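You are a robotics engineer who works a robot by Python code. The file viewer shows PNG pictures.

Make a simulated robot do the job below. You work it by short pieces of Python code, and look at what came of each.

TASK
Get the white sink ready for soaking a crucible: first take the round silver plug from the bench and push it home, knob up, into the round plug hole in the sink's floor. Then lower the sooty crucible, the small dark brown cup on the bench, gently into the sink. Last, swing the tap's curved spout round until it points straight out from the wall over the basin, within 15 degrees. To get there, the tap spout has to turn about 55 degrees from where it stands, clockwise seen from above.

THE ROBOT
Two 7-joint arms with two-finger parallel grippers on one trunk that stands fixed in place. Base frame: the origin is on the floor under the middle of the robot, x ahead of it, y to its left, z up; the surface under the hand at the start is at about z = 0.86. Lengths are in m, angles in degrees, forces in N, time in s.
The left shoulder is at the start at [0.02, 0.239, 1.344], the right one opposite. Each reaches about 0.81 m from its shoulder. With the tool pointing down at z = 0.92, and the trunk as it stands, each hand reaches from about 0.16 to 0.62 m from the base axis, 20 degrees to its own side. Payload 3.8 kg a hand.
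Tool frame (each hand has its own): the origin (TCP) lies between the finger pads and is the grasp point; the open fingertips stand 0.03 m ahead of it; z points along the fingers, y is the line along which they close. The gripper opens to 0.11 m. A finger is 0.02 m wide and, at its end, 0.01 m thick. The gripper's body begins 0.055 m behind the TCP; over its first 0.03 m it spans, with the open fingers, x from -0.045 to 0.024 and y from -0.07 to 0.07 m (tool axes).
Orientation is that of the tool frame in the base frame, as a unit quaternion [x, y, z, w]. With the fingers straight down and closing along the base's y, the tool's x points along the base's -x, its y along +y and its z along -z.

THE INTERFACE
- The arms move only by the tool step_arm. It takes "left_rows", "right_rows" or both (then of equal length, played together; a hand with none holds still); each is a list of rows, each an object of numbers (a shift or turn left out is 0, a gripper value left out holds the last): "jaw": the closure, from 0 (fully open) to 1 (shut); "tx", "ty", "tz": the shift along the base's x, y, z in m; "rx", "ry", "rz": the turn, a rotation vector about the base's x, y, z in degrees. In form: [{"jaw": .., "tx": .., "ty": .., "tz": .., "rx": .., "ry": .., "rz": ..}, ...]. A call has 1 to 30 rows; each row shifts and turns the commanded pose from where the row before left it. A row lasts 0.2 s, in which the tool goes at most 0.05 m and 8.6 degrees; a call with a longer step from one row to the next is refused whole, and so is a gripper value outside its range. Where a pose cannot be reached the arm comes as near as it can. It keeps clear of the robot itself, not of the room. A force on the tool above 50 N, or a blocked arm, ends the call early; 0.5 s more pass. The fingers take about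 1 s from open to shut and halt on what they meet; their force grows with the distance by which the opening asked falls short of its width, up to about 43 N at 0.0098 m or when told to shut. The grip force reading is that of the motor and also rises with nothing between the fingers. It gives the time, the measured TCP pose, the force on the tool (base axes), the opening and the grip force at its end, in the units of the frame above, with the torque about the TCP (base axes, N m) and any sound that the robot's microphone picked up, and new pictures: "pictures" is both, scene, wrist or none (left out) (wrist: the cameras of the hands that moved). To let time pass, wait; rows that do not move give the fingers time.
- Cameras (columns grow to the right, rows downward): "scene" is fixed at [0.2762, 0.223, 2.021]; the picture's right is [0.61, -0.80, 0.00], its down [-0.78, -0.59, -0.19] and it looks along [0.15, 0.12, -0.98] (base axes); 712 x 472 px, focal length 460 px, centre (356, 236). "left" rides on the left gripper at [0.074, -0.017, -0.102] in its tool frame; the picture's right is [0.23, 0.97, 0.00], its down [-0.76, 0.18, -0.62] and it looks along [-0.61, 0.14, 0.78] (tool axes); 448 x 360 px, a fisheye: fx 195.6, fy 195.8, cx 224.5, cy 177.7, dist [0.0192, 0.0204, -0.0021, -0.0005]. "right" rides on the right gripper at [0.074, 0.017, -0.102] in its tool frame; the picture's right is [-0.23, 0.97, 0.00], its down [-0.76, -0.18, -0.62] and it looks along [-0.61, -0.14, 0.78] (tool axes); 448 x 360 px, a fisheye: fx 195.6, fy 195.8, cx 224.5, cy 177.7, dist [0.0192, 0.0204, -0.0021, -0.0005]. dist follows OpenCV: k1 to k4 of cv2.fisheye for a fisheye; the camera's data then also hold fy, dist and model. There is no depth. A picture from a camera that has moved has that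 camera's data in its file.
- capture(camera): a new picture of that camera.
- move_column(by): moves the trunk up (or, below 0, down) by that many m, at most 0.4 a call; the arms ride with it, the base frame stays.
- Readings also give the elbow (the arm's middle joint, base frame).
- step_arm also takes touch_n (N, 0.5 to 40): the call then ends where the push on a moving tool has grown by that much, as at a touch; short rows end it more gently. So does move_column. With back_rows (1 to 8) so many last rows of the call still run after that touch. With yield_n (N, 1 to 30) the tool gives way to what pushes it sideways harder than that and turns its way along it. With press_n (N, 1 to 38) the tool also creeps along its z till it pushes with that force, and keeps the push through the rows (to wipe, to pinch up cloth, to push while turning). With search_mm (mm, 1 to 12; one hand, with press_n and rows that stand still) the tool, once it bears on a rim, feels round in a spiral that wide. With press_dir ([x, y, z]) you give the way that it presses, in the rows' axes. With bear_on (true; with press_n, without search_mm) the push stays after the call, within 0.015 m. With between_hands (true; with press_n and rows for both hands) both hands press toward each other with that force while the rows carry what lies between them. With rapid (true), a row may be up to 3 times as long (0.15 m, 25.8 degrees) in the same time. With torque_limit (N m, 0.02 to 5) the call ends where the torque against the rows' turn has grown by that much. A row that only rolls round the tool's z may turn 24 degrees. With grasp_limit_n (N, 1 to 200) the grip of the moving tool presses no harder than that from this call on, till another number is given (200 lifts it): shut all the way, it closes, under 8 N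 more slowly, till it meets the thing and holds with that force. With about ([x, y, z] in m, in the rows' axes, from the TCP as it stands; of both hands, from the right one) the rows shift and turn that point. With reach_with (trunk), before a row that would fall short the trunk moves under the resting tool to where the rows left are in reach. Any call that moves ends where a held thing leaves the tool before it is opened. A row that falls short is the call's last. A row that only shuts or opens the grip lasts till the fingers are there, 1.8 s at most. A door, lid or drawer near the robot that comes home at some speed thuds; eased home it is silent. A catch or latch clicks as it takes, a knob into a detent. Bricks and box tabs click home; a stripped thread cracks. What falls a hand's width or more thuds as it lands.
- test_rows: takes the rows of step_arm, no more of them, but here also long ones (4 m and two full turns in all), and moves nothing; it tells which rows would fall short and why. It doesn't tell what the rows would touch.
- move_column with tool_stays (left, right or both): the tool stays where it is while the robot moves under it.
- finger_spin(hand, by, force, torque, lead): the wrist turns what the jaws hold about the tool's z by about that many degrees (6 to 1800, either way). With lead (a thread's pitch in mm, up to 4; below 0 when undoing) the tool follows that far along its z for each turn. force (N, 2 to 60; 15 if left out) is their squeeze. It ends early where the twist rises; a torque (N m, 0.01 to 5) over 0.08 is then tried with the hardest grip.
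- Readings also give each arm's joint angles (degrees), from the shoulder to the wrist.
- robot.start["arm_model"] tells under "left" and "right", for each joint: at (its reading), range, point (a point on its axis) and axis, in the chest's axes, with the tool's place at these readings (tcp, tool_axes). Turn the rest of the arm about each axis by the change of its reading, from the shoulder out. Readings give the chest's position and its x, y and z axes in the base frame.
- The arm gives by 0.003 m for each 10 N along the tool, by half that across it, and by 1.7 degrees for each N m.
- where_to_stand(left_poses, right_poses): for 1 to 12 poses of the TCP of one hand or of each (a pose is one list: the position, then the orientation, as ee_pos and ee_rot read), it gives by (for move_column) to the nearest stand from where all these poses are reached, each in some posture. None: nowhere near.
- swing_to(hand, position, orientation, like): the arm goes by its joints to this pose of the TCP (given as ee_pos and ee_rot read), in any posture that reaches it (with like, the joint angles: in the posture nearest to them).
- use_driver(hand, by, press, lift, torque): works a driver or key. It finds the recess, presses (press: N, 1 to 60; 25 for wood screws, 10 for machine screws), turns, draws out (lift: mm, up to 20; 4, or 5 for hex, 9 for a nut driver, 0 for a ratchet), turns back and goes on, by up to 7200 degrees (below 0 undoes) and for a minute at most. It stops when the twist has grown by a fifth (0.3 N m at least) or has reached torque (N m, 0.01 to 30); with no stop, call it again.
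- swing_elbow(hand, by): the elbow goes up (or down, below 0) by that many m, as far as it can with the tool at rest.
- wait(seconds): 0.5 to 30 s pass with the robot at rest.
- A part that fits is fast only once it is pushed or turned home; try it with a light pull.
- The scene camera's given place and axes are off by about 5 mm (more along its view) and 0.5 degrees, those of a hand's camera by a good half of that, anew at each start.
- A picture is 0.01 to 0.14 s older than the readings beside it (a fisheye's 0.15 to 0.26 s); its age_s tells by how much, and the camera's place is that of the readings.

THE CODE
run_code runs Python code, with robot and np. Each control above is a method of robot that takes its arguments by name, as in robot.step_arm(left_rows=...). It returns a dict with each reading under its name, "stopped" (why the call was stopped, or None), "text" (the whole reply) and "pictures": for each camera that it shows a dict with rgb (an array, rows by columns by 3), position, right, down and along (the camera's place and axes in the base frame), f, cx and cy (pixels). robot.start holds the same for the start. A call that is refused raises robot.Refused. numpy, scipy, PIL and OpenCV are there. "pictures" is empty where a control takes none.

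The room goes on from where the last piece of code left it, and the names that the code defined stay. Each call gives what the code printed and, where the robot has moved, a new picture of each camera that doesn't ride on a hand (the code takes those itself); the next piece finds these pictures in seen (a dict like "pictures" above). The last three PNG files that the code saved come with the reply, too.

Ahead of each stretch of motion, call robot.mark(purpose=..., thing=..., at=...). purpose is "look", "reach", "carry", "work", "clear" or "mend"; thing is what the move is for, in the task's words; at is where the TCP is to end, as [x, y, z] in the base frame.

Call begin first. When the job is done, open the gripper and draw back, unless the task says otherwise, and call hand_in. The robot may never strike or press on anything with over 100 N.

Request:
begin()

```text
The code runs in /workdir/runs/start0.
time: 0.0
left_ee_pos: [0.3593, 0.4582, 1.2363]
left_ee_rot: [-0.002, 1.0, 0.0, 0.0]
left_force: [-0.7, 0.4, -0.2]
left_torque: [0.0, 0.0, 0.0]
left_gripper_width: 0.11
left_grasp_force: 0.2
left_joint angles: [-14.2, 107.0, 16.6, 108.2, 106.2, -86.5, 22.4]
left_elbow: [0.0732, 0.5465, 1.4371]
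right_ee_pos: [0.4216, 0.0038, 1.3041]
right_ee_rot: [0.001, 1.0, 0.001, 0.0]
right_force: [-0.3, 0.2, 0.4]
right_torque: [0.01, -0.01, 0.02]
right_gripper_width: 0.1097
right_grasp_force: 0.2
right_joint angles: [95.7, 9.4, -70.4, 86.6, -85.3, 110.7, -100.9]
right_elbow: [0.3415, -0.2642, 1.3858]
trunk travel left (down, up): [-0.441, 0.129]
chest position: [0.0003, -0.0008, 1.3439]
chest axes: [[1.0, 0.0, 0.0], [0.0, 1.0, 0.0], [0.0, 0.0, 1.0]]
at 0 s; pictures: scene
```

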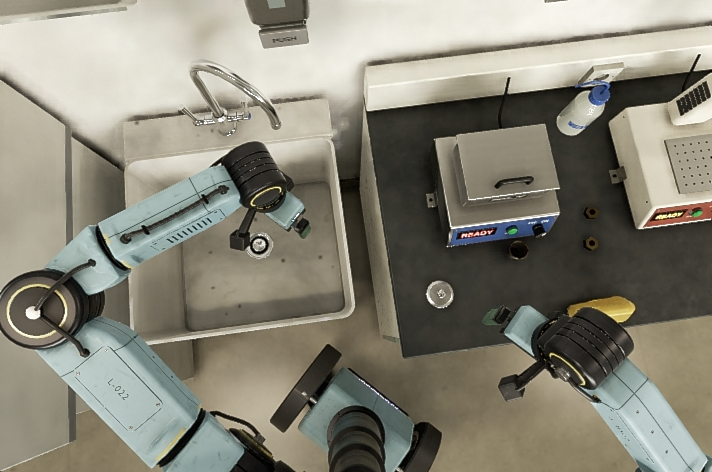

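```python
from PIL import Image
import cv2, json
print(robot.start.keys())
print(robot.start['arm_model'])
sc=robot.start['pictures']['scene']
print({k:v for k,v in sc.items() if k!='rgb'})
def save(p,name,scale=2,box=None):
    im=Image.fromarray(p['rgb'] if isinstance(p,dict) else p)
    if box: im=im.crop(box)
    im=im.resize((int(im.width*scale),int(im.height*scale)),Image.LANCZOS)
    im.save(name)
save(sc,'scene.png',2)
l=robot.capture(camera='left'); r=robot.capture(camera='right')
print(l.keys())
L0=l['pictures']['left'];R0=r['pictures']['right']
print({k:v for k,v in L0.items() if k!='rgb'})
print({k:v for k,v in R0.items() if k!='rgb'})
save(L0,'l.png',2.5);save(R0,'r.png',2.5)
```

```text
dict_keys(['stopped', 'text', 'time', 'left_ee_pos', 'left_ee_rot', 'left_force', 'left_torque', 'left_gripper_width', 'left_grasp_force', 'left_joint angles', 'left_elbow', 'right_ee_pos', 'right_ee_rot', 'right_force', 'right_torque', 'right_gripper_width', 'right_grasp_force', 'right_joint angles', 'right_elbow', 'trunk travel left (down, up)', 'chest position', 'chest axes', 'pictures', 'arm_model'])
{'left': {'at': [-14.19, 107.03, 16.62, 108.22, 106.18, -86.54, 22.44], 'range': [[-66.0, 170.0], [-23.0, 147.0], [-147.0, 147.0], [2.0, 144.0], [-164.0, 164.0], [-115.0, 115.0], [-172.0, 172.0]], 'point': [[0.02, 0.1698, 0.0], [0.02, 0.2388, 0.0], [0.0269, 0.3313, 0.0275], [0.0726, 0.5446, 0.0924], [0.1718, 0.5346, 0.095], [0.3587, 0.4581, 0.0828], [0.3588, 0.4581, 0.0278]], 'axis': [[0.0, -1.0, 0.0], [0.9695, 0.0, -0.2452], [-0.0718, -0.9561, -0.284], [0.0526, 0.2807, -0.9584], [-0.9237, 0.3785, 0.0601], [-0.3792, -0.9253, -0.001], [-0.0006, -0.0008, 1.0]], 'slides': [False, False, False, False, False, False, False], 'tcp': [0.3588, 0.4582, -0.1072], 'tool_axes': [[-1.0,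 -0.0027, -0.0006], [-0.0027, 1.0, 0.0008], [0.0006, 0.0008, -1.0]]}, 'right': {'at': [95.7, 9.4, -70.4, 86.62, -85.26, 110.74, -100.93], 'range': [[-66.0, 170.0], [-23.0, 147.0], [-147.0, 147.0], [2.0, 144.0], [-164.0, 164.0], [-115.0, 115.0], [-172.0, 172.0]], 'point': [[0.02, -0.1698, 0.0], [0.02, -0.2388, 0.0], [0.1149, -0.2546, 0.0095], [0.34, -0.264, 0.0419], [0.3857, -0.183, 0.0779], [0.4216, 0.0028, 0.1496], [0.4216, 0.0029, 0.0946]], 'axis': [[0.0, -1.0, 0.0], [0.0993, 0.0, -0.9951], [0.9817, -0.1633, 0.098], [-0.1481, -0.3309, 0.932], [0.1774, 0.9182, 0.3542], [-0.9818, 0.1897, 0.0], [0.0, 0.0001, -1.0]], 'slides': [False, False, False, False, False, False, False], 'tcp': [0.4216, 0.0029, -0.0404], 'tool_axes': [[-1.0, 0.0001, 0.0], [0.0001, 1.0, 0.0001], [0.0, 0.0001, -1.0]]}}
{'position': array([0.2762, 0.223 , 2.021 ]), 'right': array([ 0.6063, -0.7953,  0.    ]), 'down': array([-0.7802, -0.5948, -0.1937]), 'along': array([ 0.154 ,  0.1174, -0.9811]), 'f': 460.1, 'cx': 356.0, 'cy': 236.0, 'age_s': 0.039}
dict_keys(['stopped', 'text', 'taken', 'pictures'])
{'position': array([0.2862, 0.4414, 1.339 ]), 'right': array([-0.2288,  0.9734,  0.    ]), 'down': array([0.7605, 0.1788, 0.6241]), 'along': array([ 0.6076,  0.1428, -0.7813]), 'f': 195.6, 'cx': 224.5, 'cy': 177.7, 'fy': 195.8, 'dist': array([ 0.0192,  0.0204, -0.0021, -0.0005]), 'model': 'fisheye', 'age_s': 0.211}
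{'position': array([0.349 , 0.0214, 1.4073]), 'right': array([ 2.259e-01,  9.741e-01, -2.000e-04]), 'down': array([ 0.7623, -0.1767,  0.6227]), 'along': array([ 0.6066, -0.1408, -0.7825]), 'f': 195.6, 'cx': 224.5, 'cy': 177.7, 'fy': 195.8, 'dist': array([ 0.0192,  0.0204, -0.0021, -0.0005]), 'model': 'fisheye', 'age_s': 0.212}
at 0 s; pictures: scene.png, l.png, r.png
```

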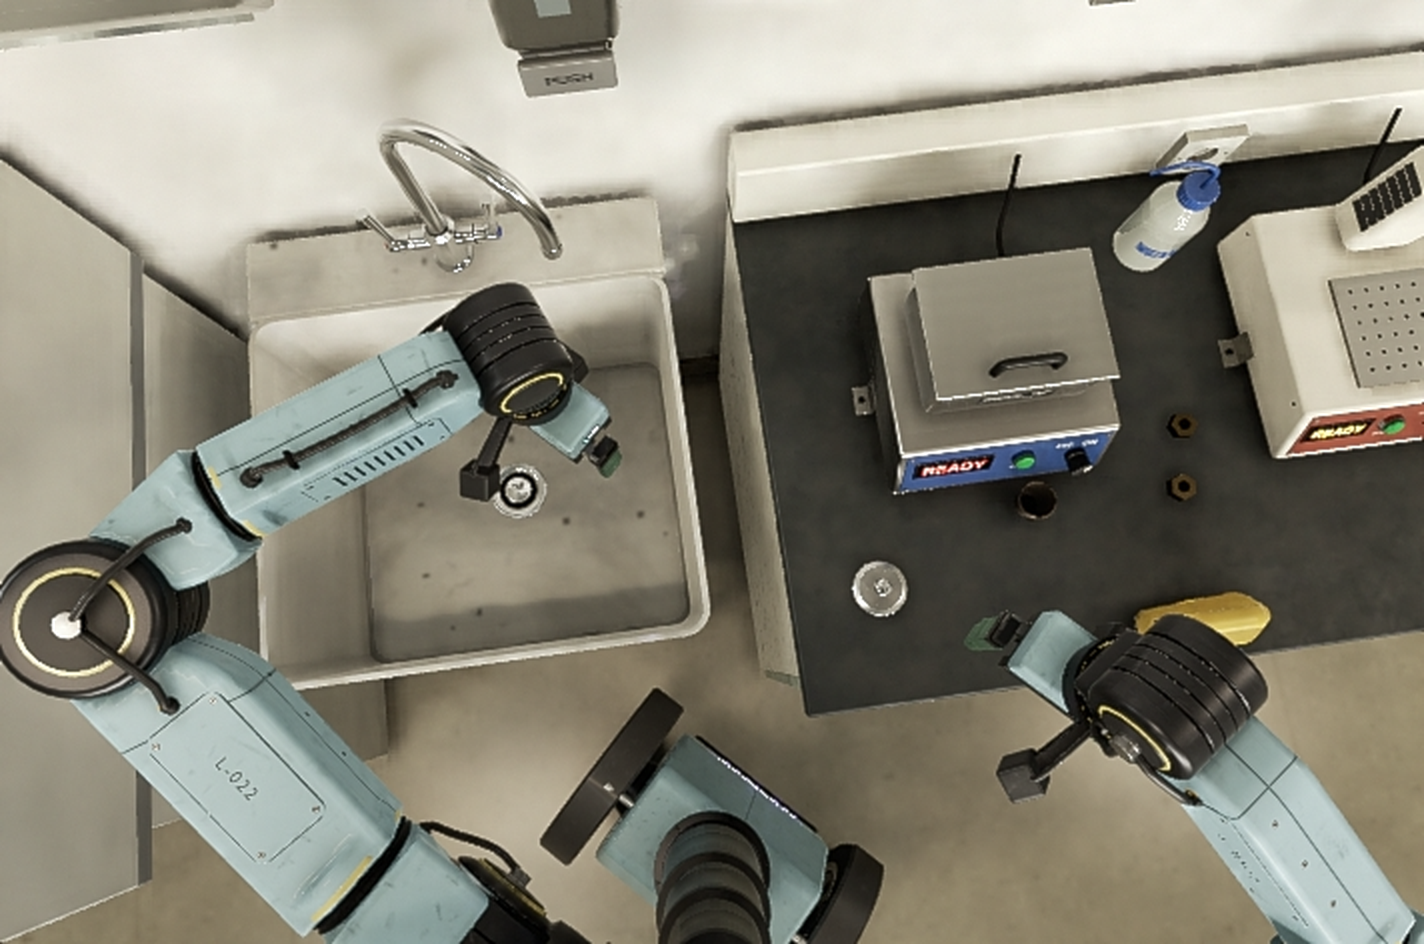

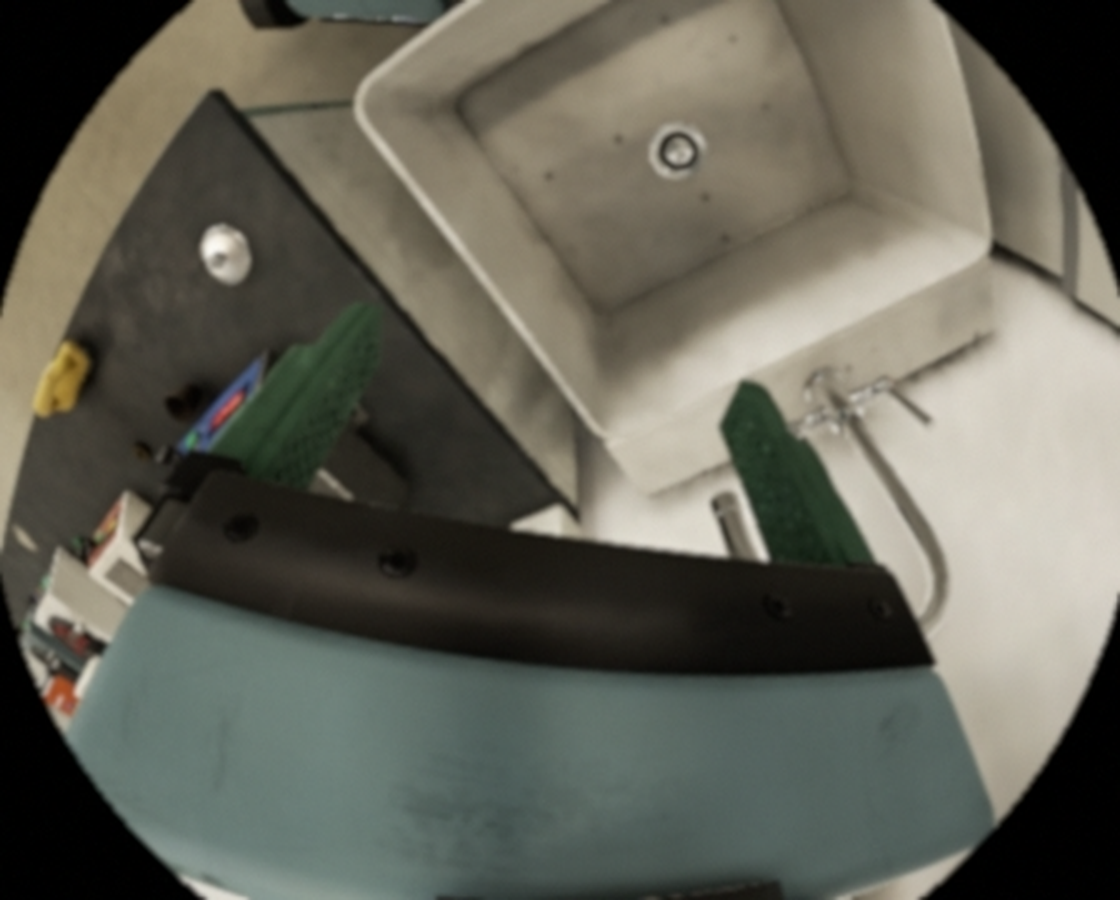

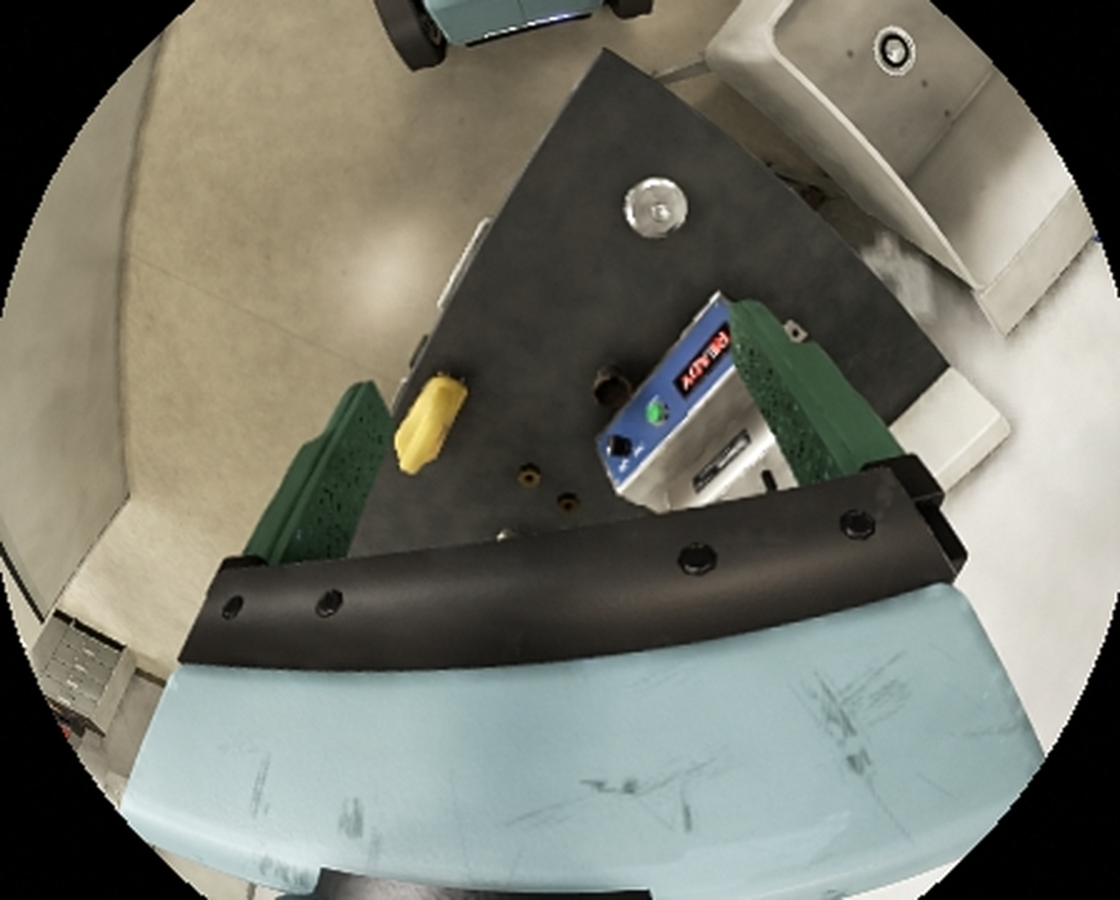

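```python
from scipy.spatial.transform import Rotation as Rot
S0=sc
def ray(p,u,v):
    if p.get('model')=='fisheye':
        K=np.array([[p['f'],0,p['cx']],[0,p['fy'],p['cy']],[0,0,1.]])
        xd=(u-p['cx'])/p['f']; yd=(v-p['cy'])/p['fy']
        td=np.hypot(xd,yd); k=p['dist']; th=td
        for _ in range(30):
            f=th*(1+k[0]*th**2+k[1]*th**4+k[2]*th**6+k[3]*th**8)-td
            df=1+3*k[0]*th**2+5*k[1]*th**4+7*k[2]*th**6+9*k[3]*th**8
            th-=f/df
        s=np.sin(th)/td if td>1e-9 else 1
        d=np.array([xd*s,yd*s,np.cos(th)])
    else:
        d=np.array([(u-p['cx'])/p['f'],(v-p['cy'])/p['f'],1.])
    w=d[0]*np.array(p['right'])+d[1]*np.array(p['down'])+d[2]*np.array(p['along'])
    return np.array(p['position']),w/np.linalg.norm(w)
def proj(p,X):
    d=np.array(X,float)-p['position']
    x,y,z=d@p['right'],d@p['down'],d@p['along']
    if p.get('model')=='fisheye':
        r=np.hypot(x,y); th=np.arctan2(r,z);k=p['dist']
        td=th*(1+k[0]*th**2+k[1]*th**4+k[2]*th**6+k[3]*th**8)
        return np.array([p['cx']+p['f']*td*x/r,p['cy']+p['fy']*td*y/r]).T
    return np.array([p['cx']+p['f']*x/z,p['cy']+p['f']*y/z]).T
def atz(p,u,v,z):
    o,d=ray(p,u,v); return o+d*(z-o[2])/d[2]
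def tri(*obs):
    A=np.zeros((3,3));b=np.zeros(3);rs=[]
    for p,u,v in obs:
        o,d=ray(p,u,v);M=np.eye(3)-np.outer(d,d);A+=M;b+=M@o;rs.append((o,M))
    X=np.linalg.solve(A,b)
    return X.round(4),[round(float(np.linalg.norm(M@(X-o))),4) for o,M in rs]
np.set_printoptions(suppress=True,precision=4)
def crop(p,cx,cy,w,h,name,scale=8,marks=()):
    x0=int(cx-w/2);y0=int(cy-h/2)
    im=Image.fromarray(p['rgb']).crop((x0,y0,x0+w,y0+h)).resize((w*scale,h*scale),Image.BICUBIC)
    a=np.array(im)
    for x in range((x0//10+1)*10,x0+w,10):
        X=int((x-x0+.5)*scale); cv2.line(a,(X,0),(X,8),(255,0,0),1); cv2.putText(a,str(x),(X-12,20),0,0.4,(255,0,0),1)
    for y in range((y0//10+1)*10,y0+h,10):
        Y=int((y-y0+.5)*scale); cv2.line(a,(0,Y),(8,Y),(255,0,0),1); cv2.putText(a,str(y),(10,Y+4),0,0.4,(255,0,0),1)
    for m in marks:
        cv2.circle(a,(int((m[0]-x0+.5)*scale),int((m[1]-y0+.5)*scale)),2,(0,255,255),-1)
    if name: Image.fromarray(a).save(name)
    return a
print('plug',tri((S0,440,294),(L0,90,101.5),(R0,262,83)))
print('knob',tri((S0,441,293.5),(L0,87,104),(R0,264,84.5)))
print('hole',tri((S0,259,245),(L0,271,60),(R0,357.5,20)))
print('cruc',tri((S0,518.5,250),(L0,71,162),(R0,245,156)))
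print('bench corner',tri((S0,403,357),(L0,86,35.5),(R0,241.5,19)))
a=np.hstack([crop(S0,440,294,60,60,None),crop(S0,518,250,60,60,None),crop(S0,259,245,60,60,None)])
b=np.hstack([crop(R0,262,83,60,60,None),crop(R0,245,156,60,60,None),crop(R0,357,30,60,60,None)])
c=np.hstack([crop(L0,90,101,60,60,None),crop(L0,72,160,60,60,None),crop(L0,271,60,60,60,None)])
Image.fromarray(np.vstack([a,b,c])).save('a.png')
crop(S0,235,105,140,110,'b.png',9);
crop(L0,335,200,130,130,'c.png',8);
```

```text
plug (array([0.4723, 0.1016, 0.863 ]), [0.0054, 0.0049, 0.0034])
knob (array([0.4727, 0.1031, 0.8814]), [0.0058, 0.0054, 0.0029])
hole (array([0.2955, 0.6317, 0.5393]), [0.0038, 0.004, 0.0007])
cruc (array([0.6717, 0.0147, 0.9022]), [0.0052, 0.0048, 0.0042])
bench corner (array([0.2923, 0.0824, 0.8477]), [0.0055, 0.0055, 0.0035])
at 0 s; pictures: a.png, b.png, c.png
```

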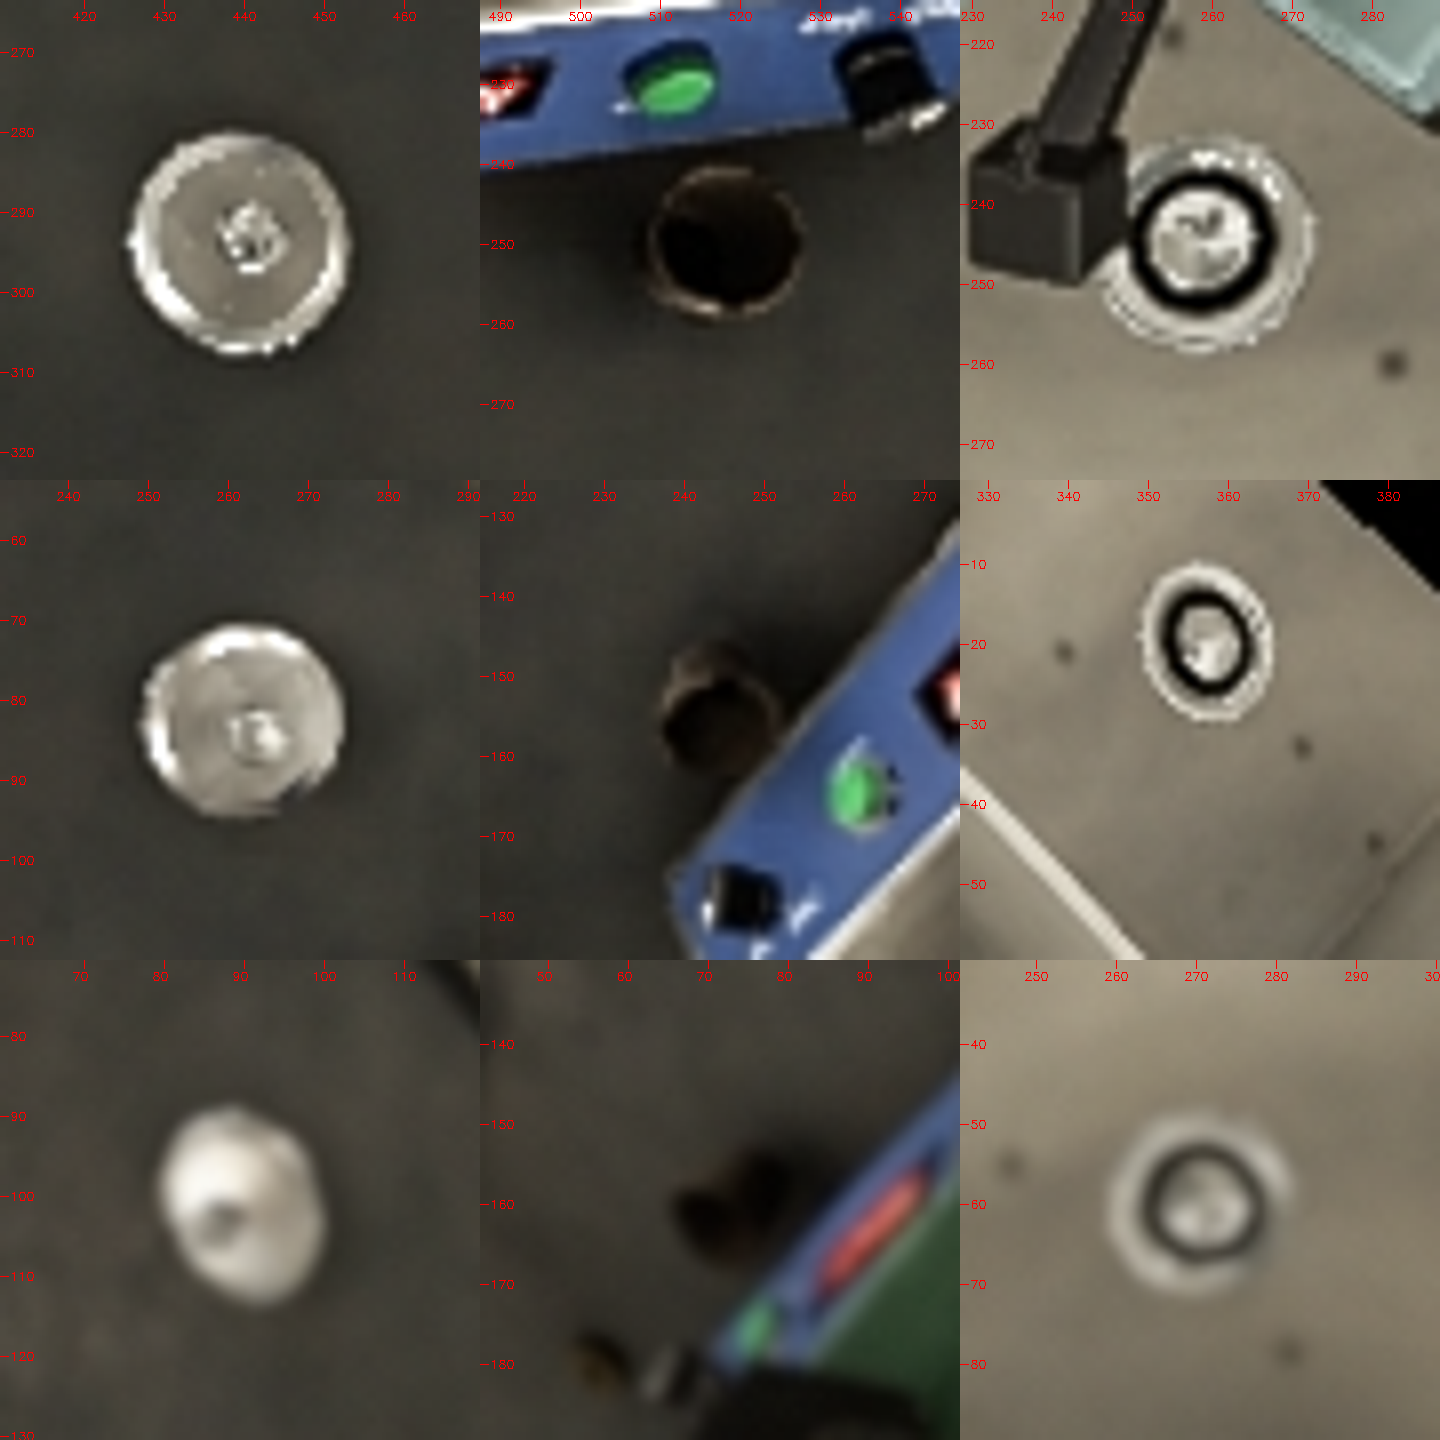

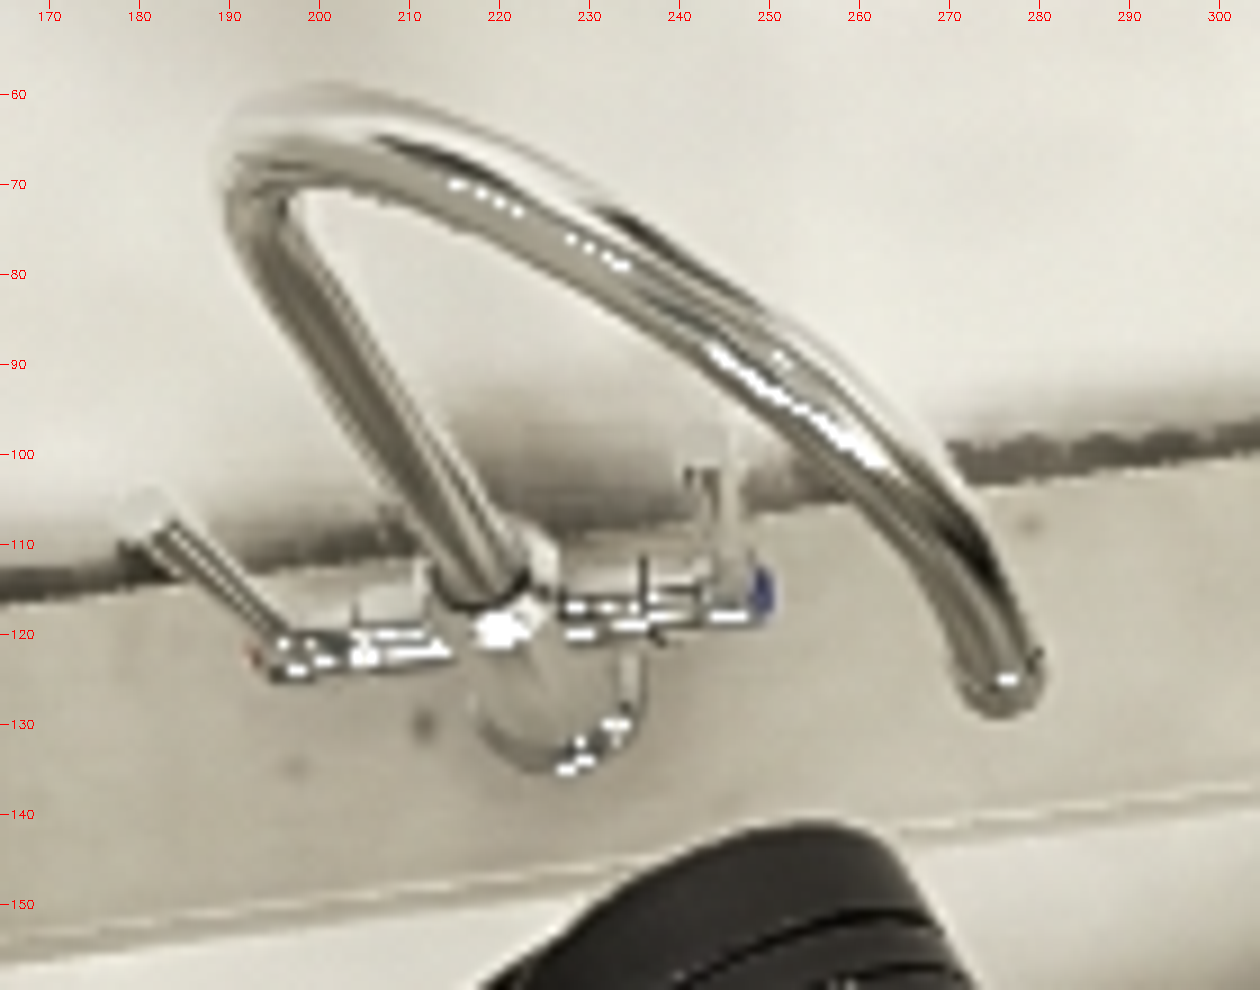

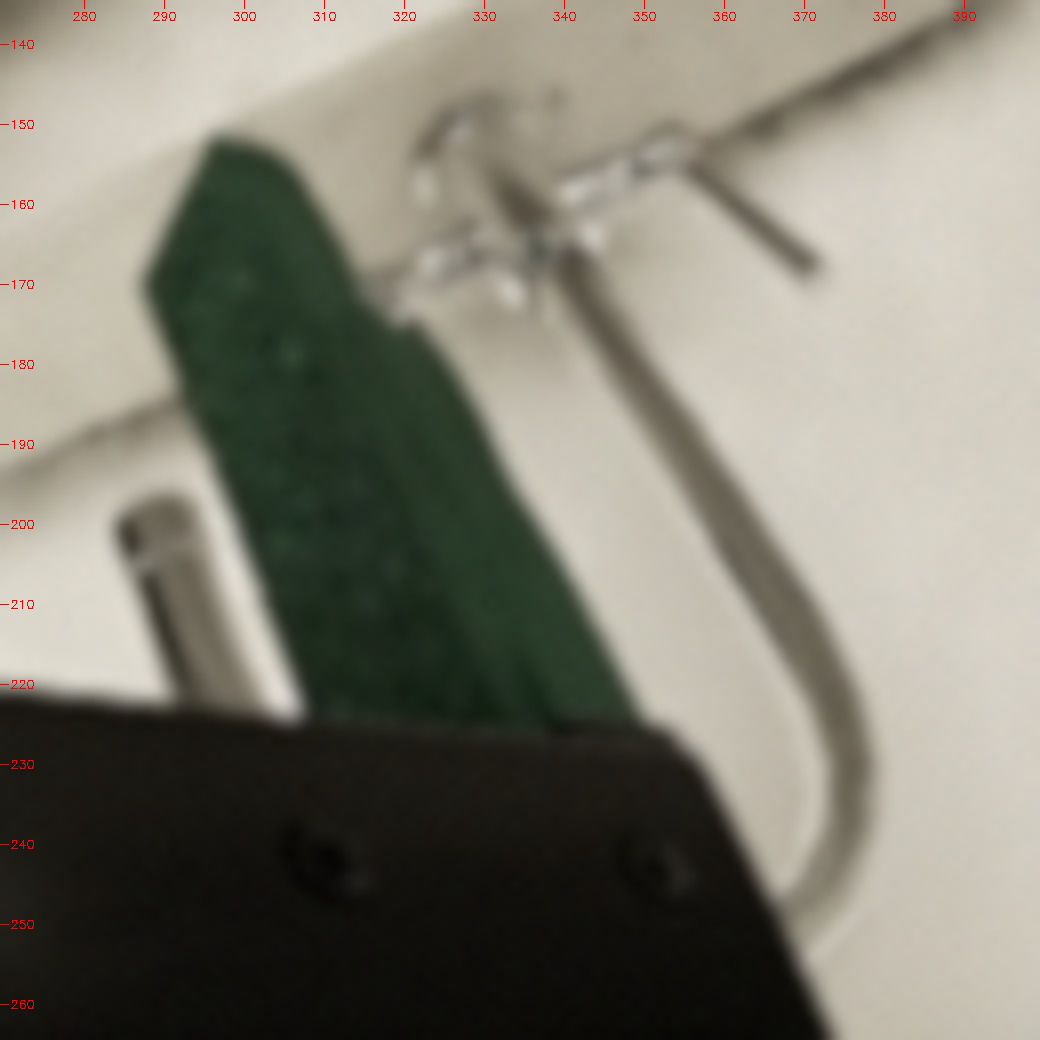

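```python
crop(S0,240,220,260,270,'a.png',5);
crop(L0,270,105,270,210,'b.png',5);
crop(R0,300,110,290,220,'c.png',5);
```

```text
at 0 s; pictures: a.png, b.png, c.png
```

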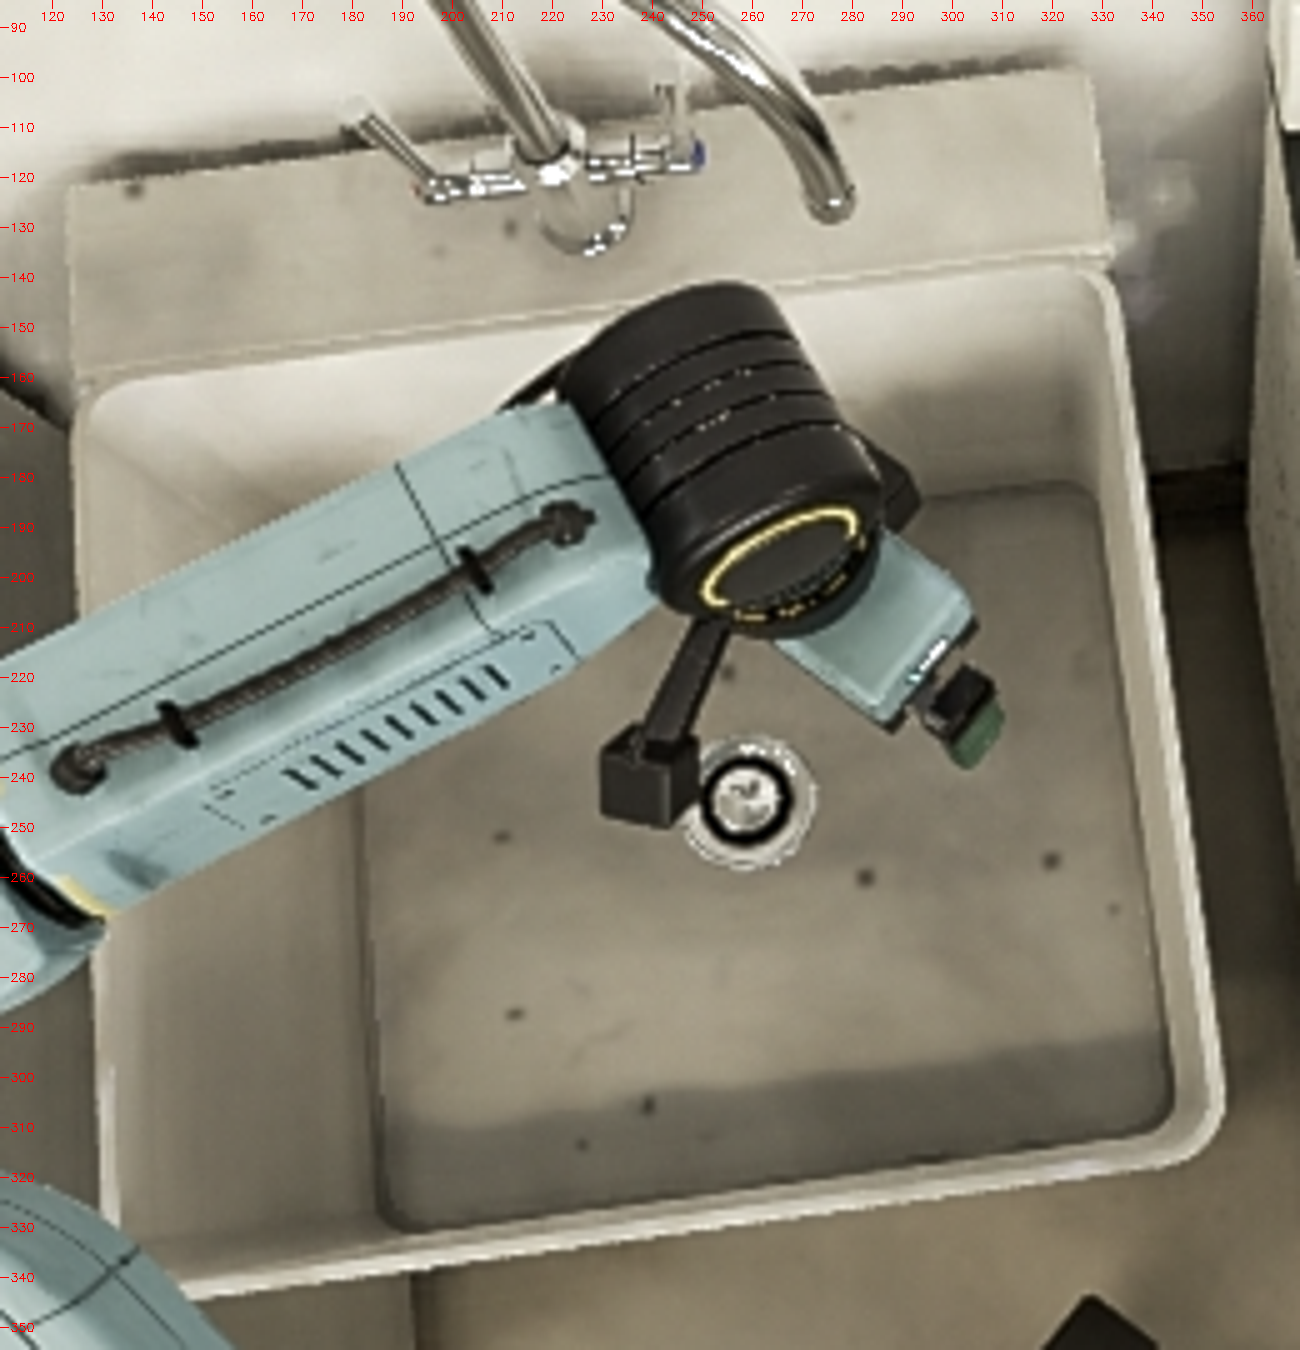

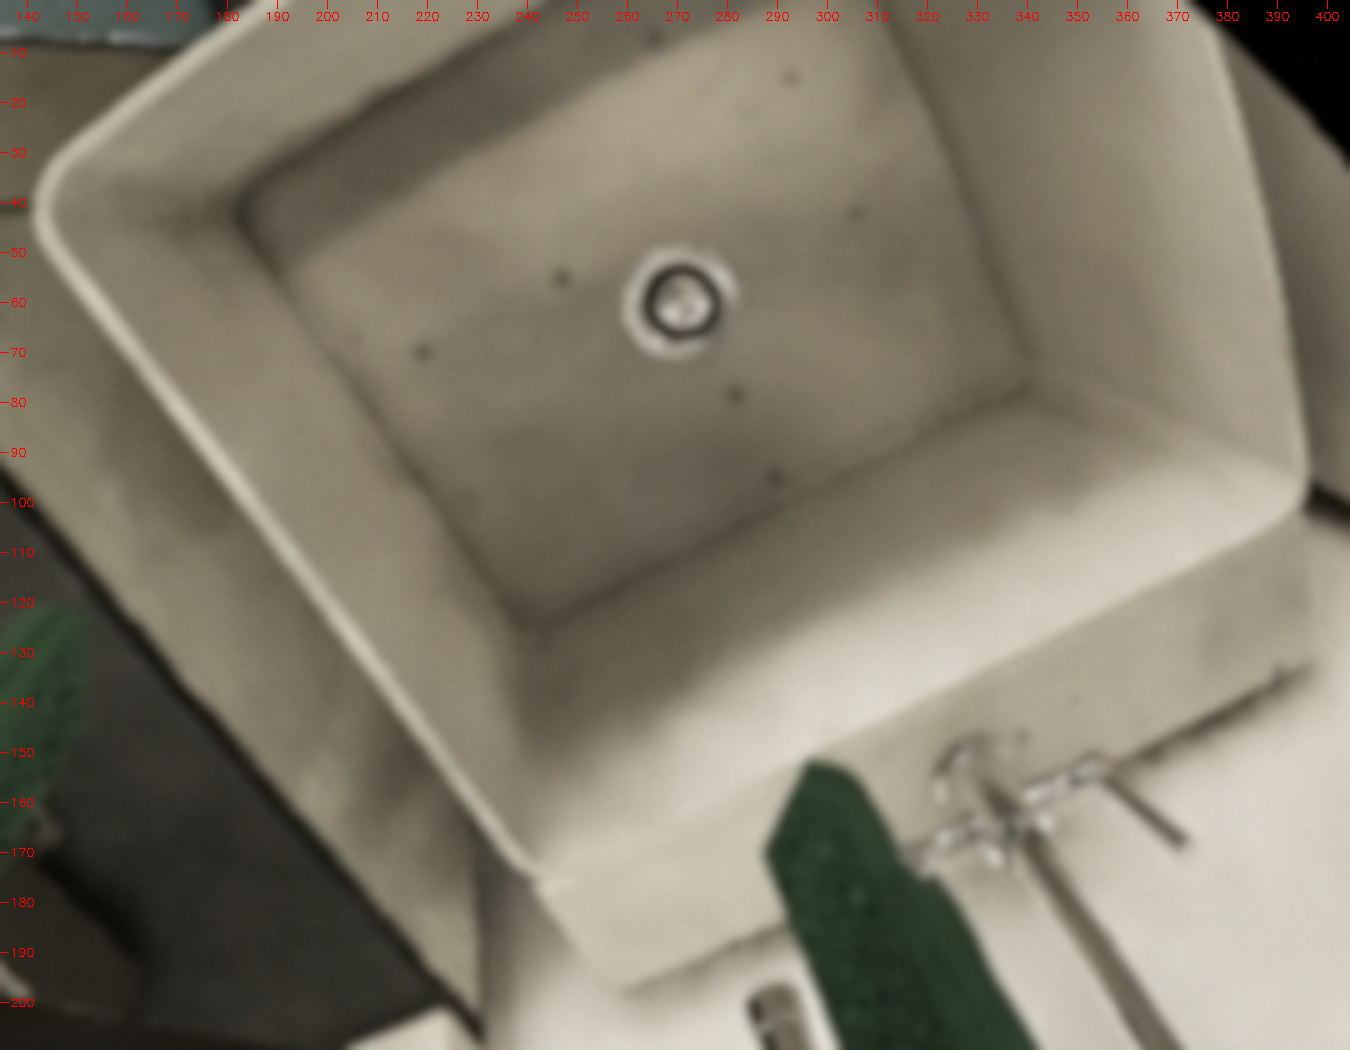

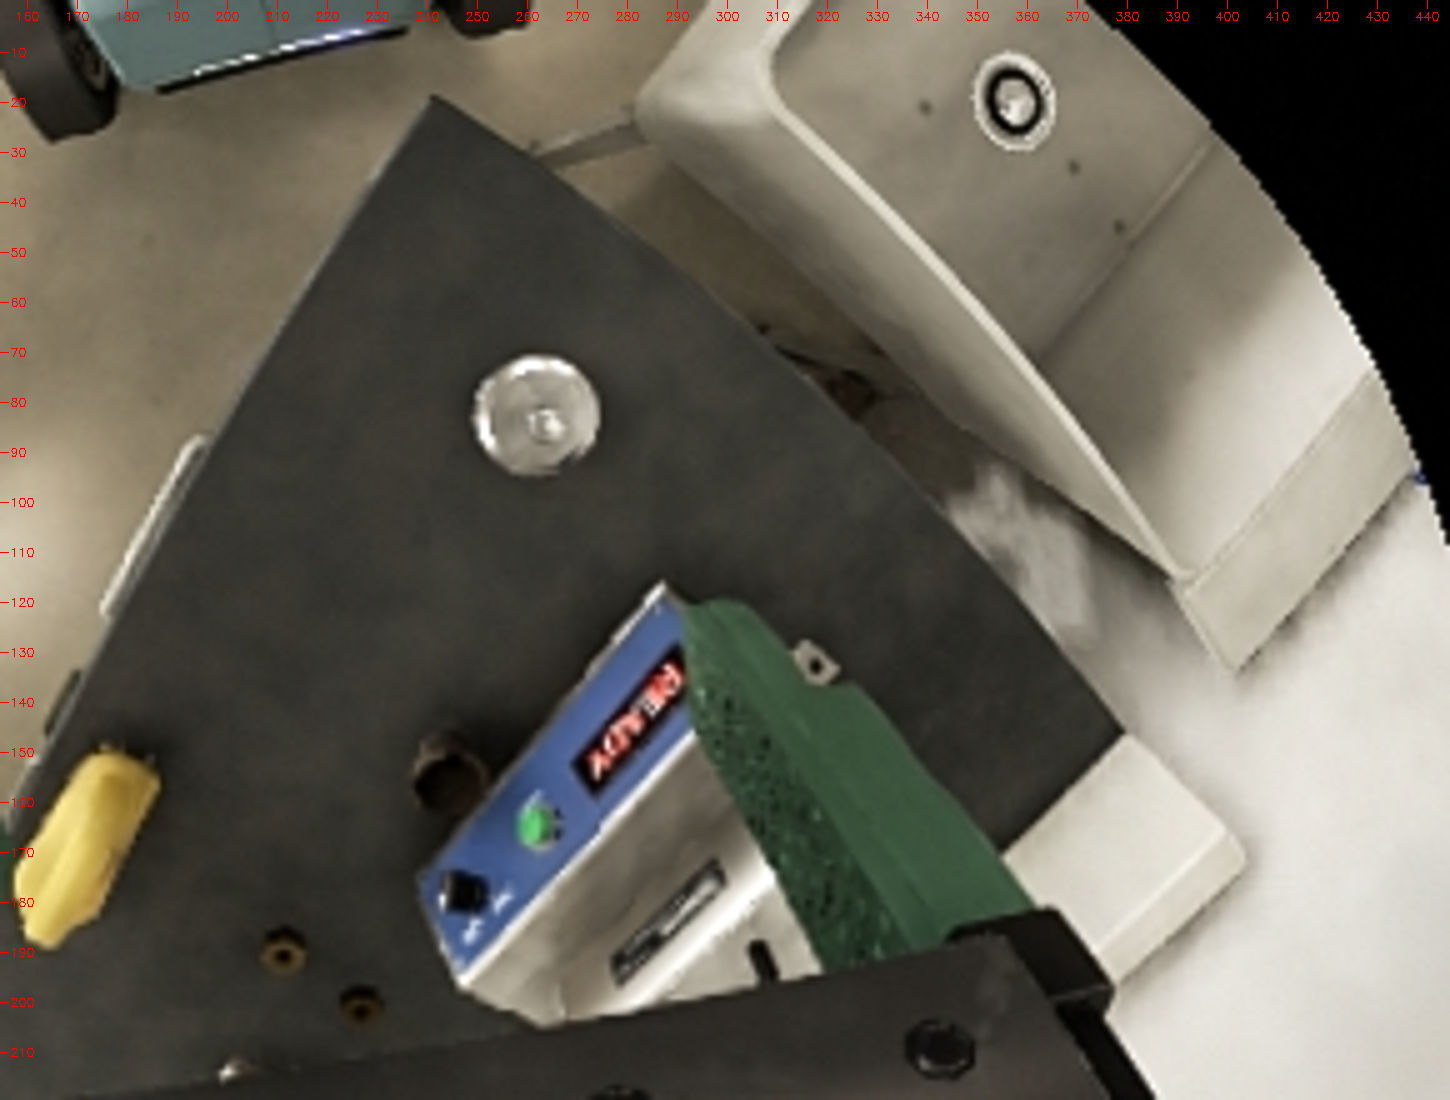

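```python
def gam(p,g=0.6):
    q=dict(p); q['rgb']=(255*(p['rgb']/255.)**g).astype(np.uint8); return q
crop(gam(S0),510,230,220,240,'a.png',6);
crop(gam(L0),90,150,180,180,'b.png',7);
crop(gam(R0),260,150,150,130,'c.png',8);
```

```text
at 0 s; pictures: a.png, b.png, c.png
```

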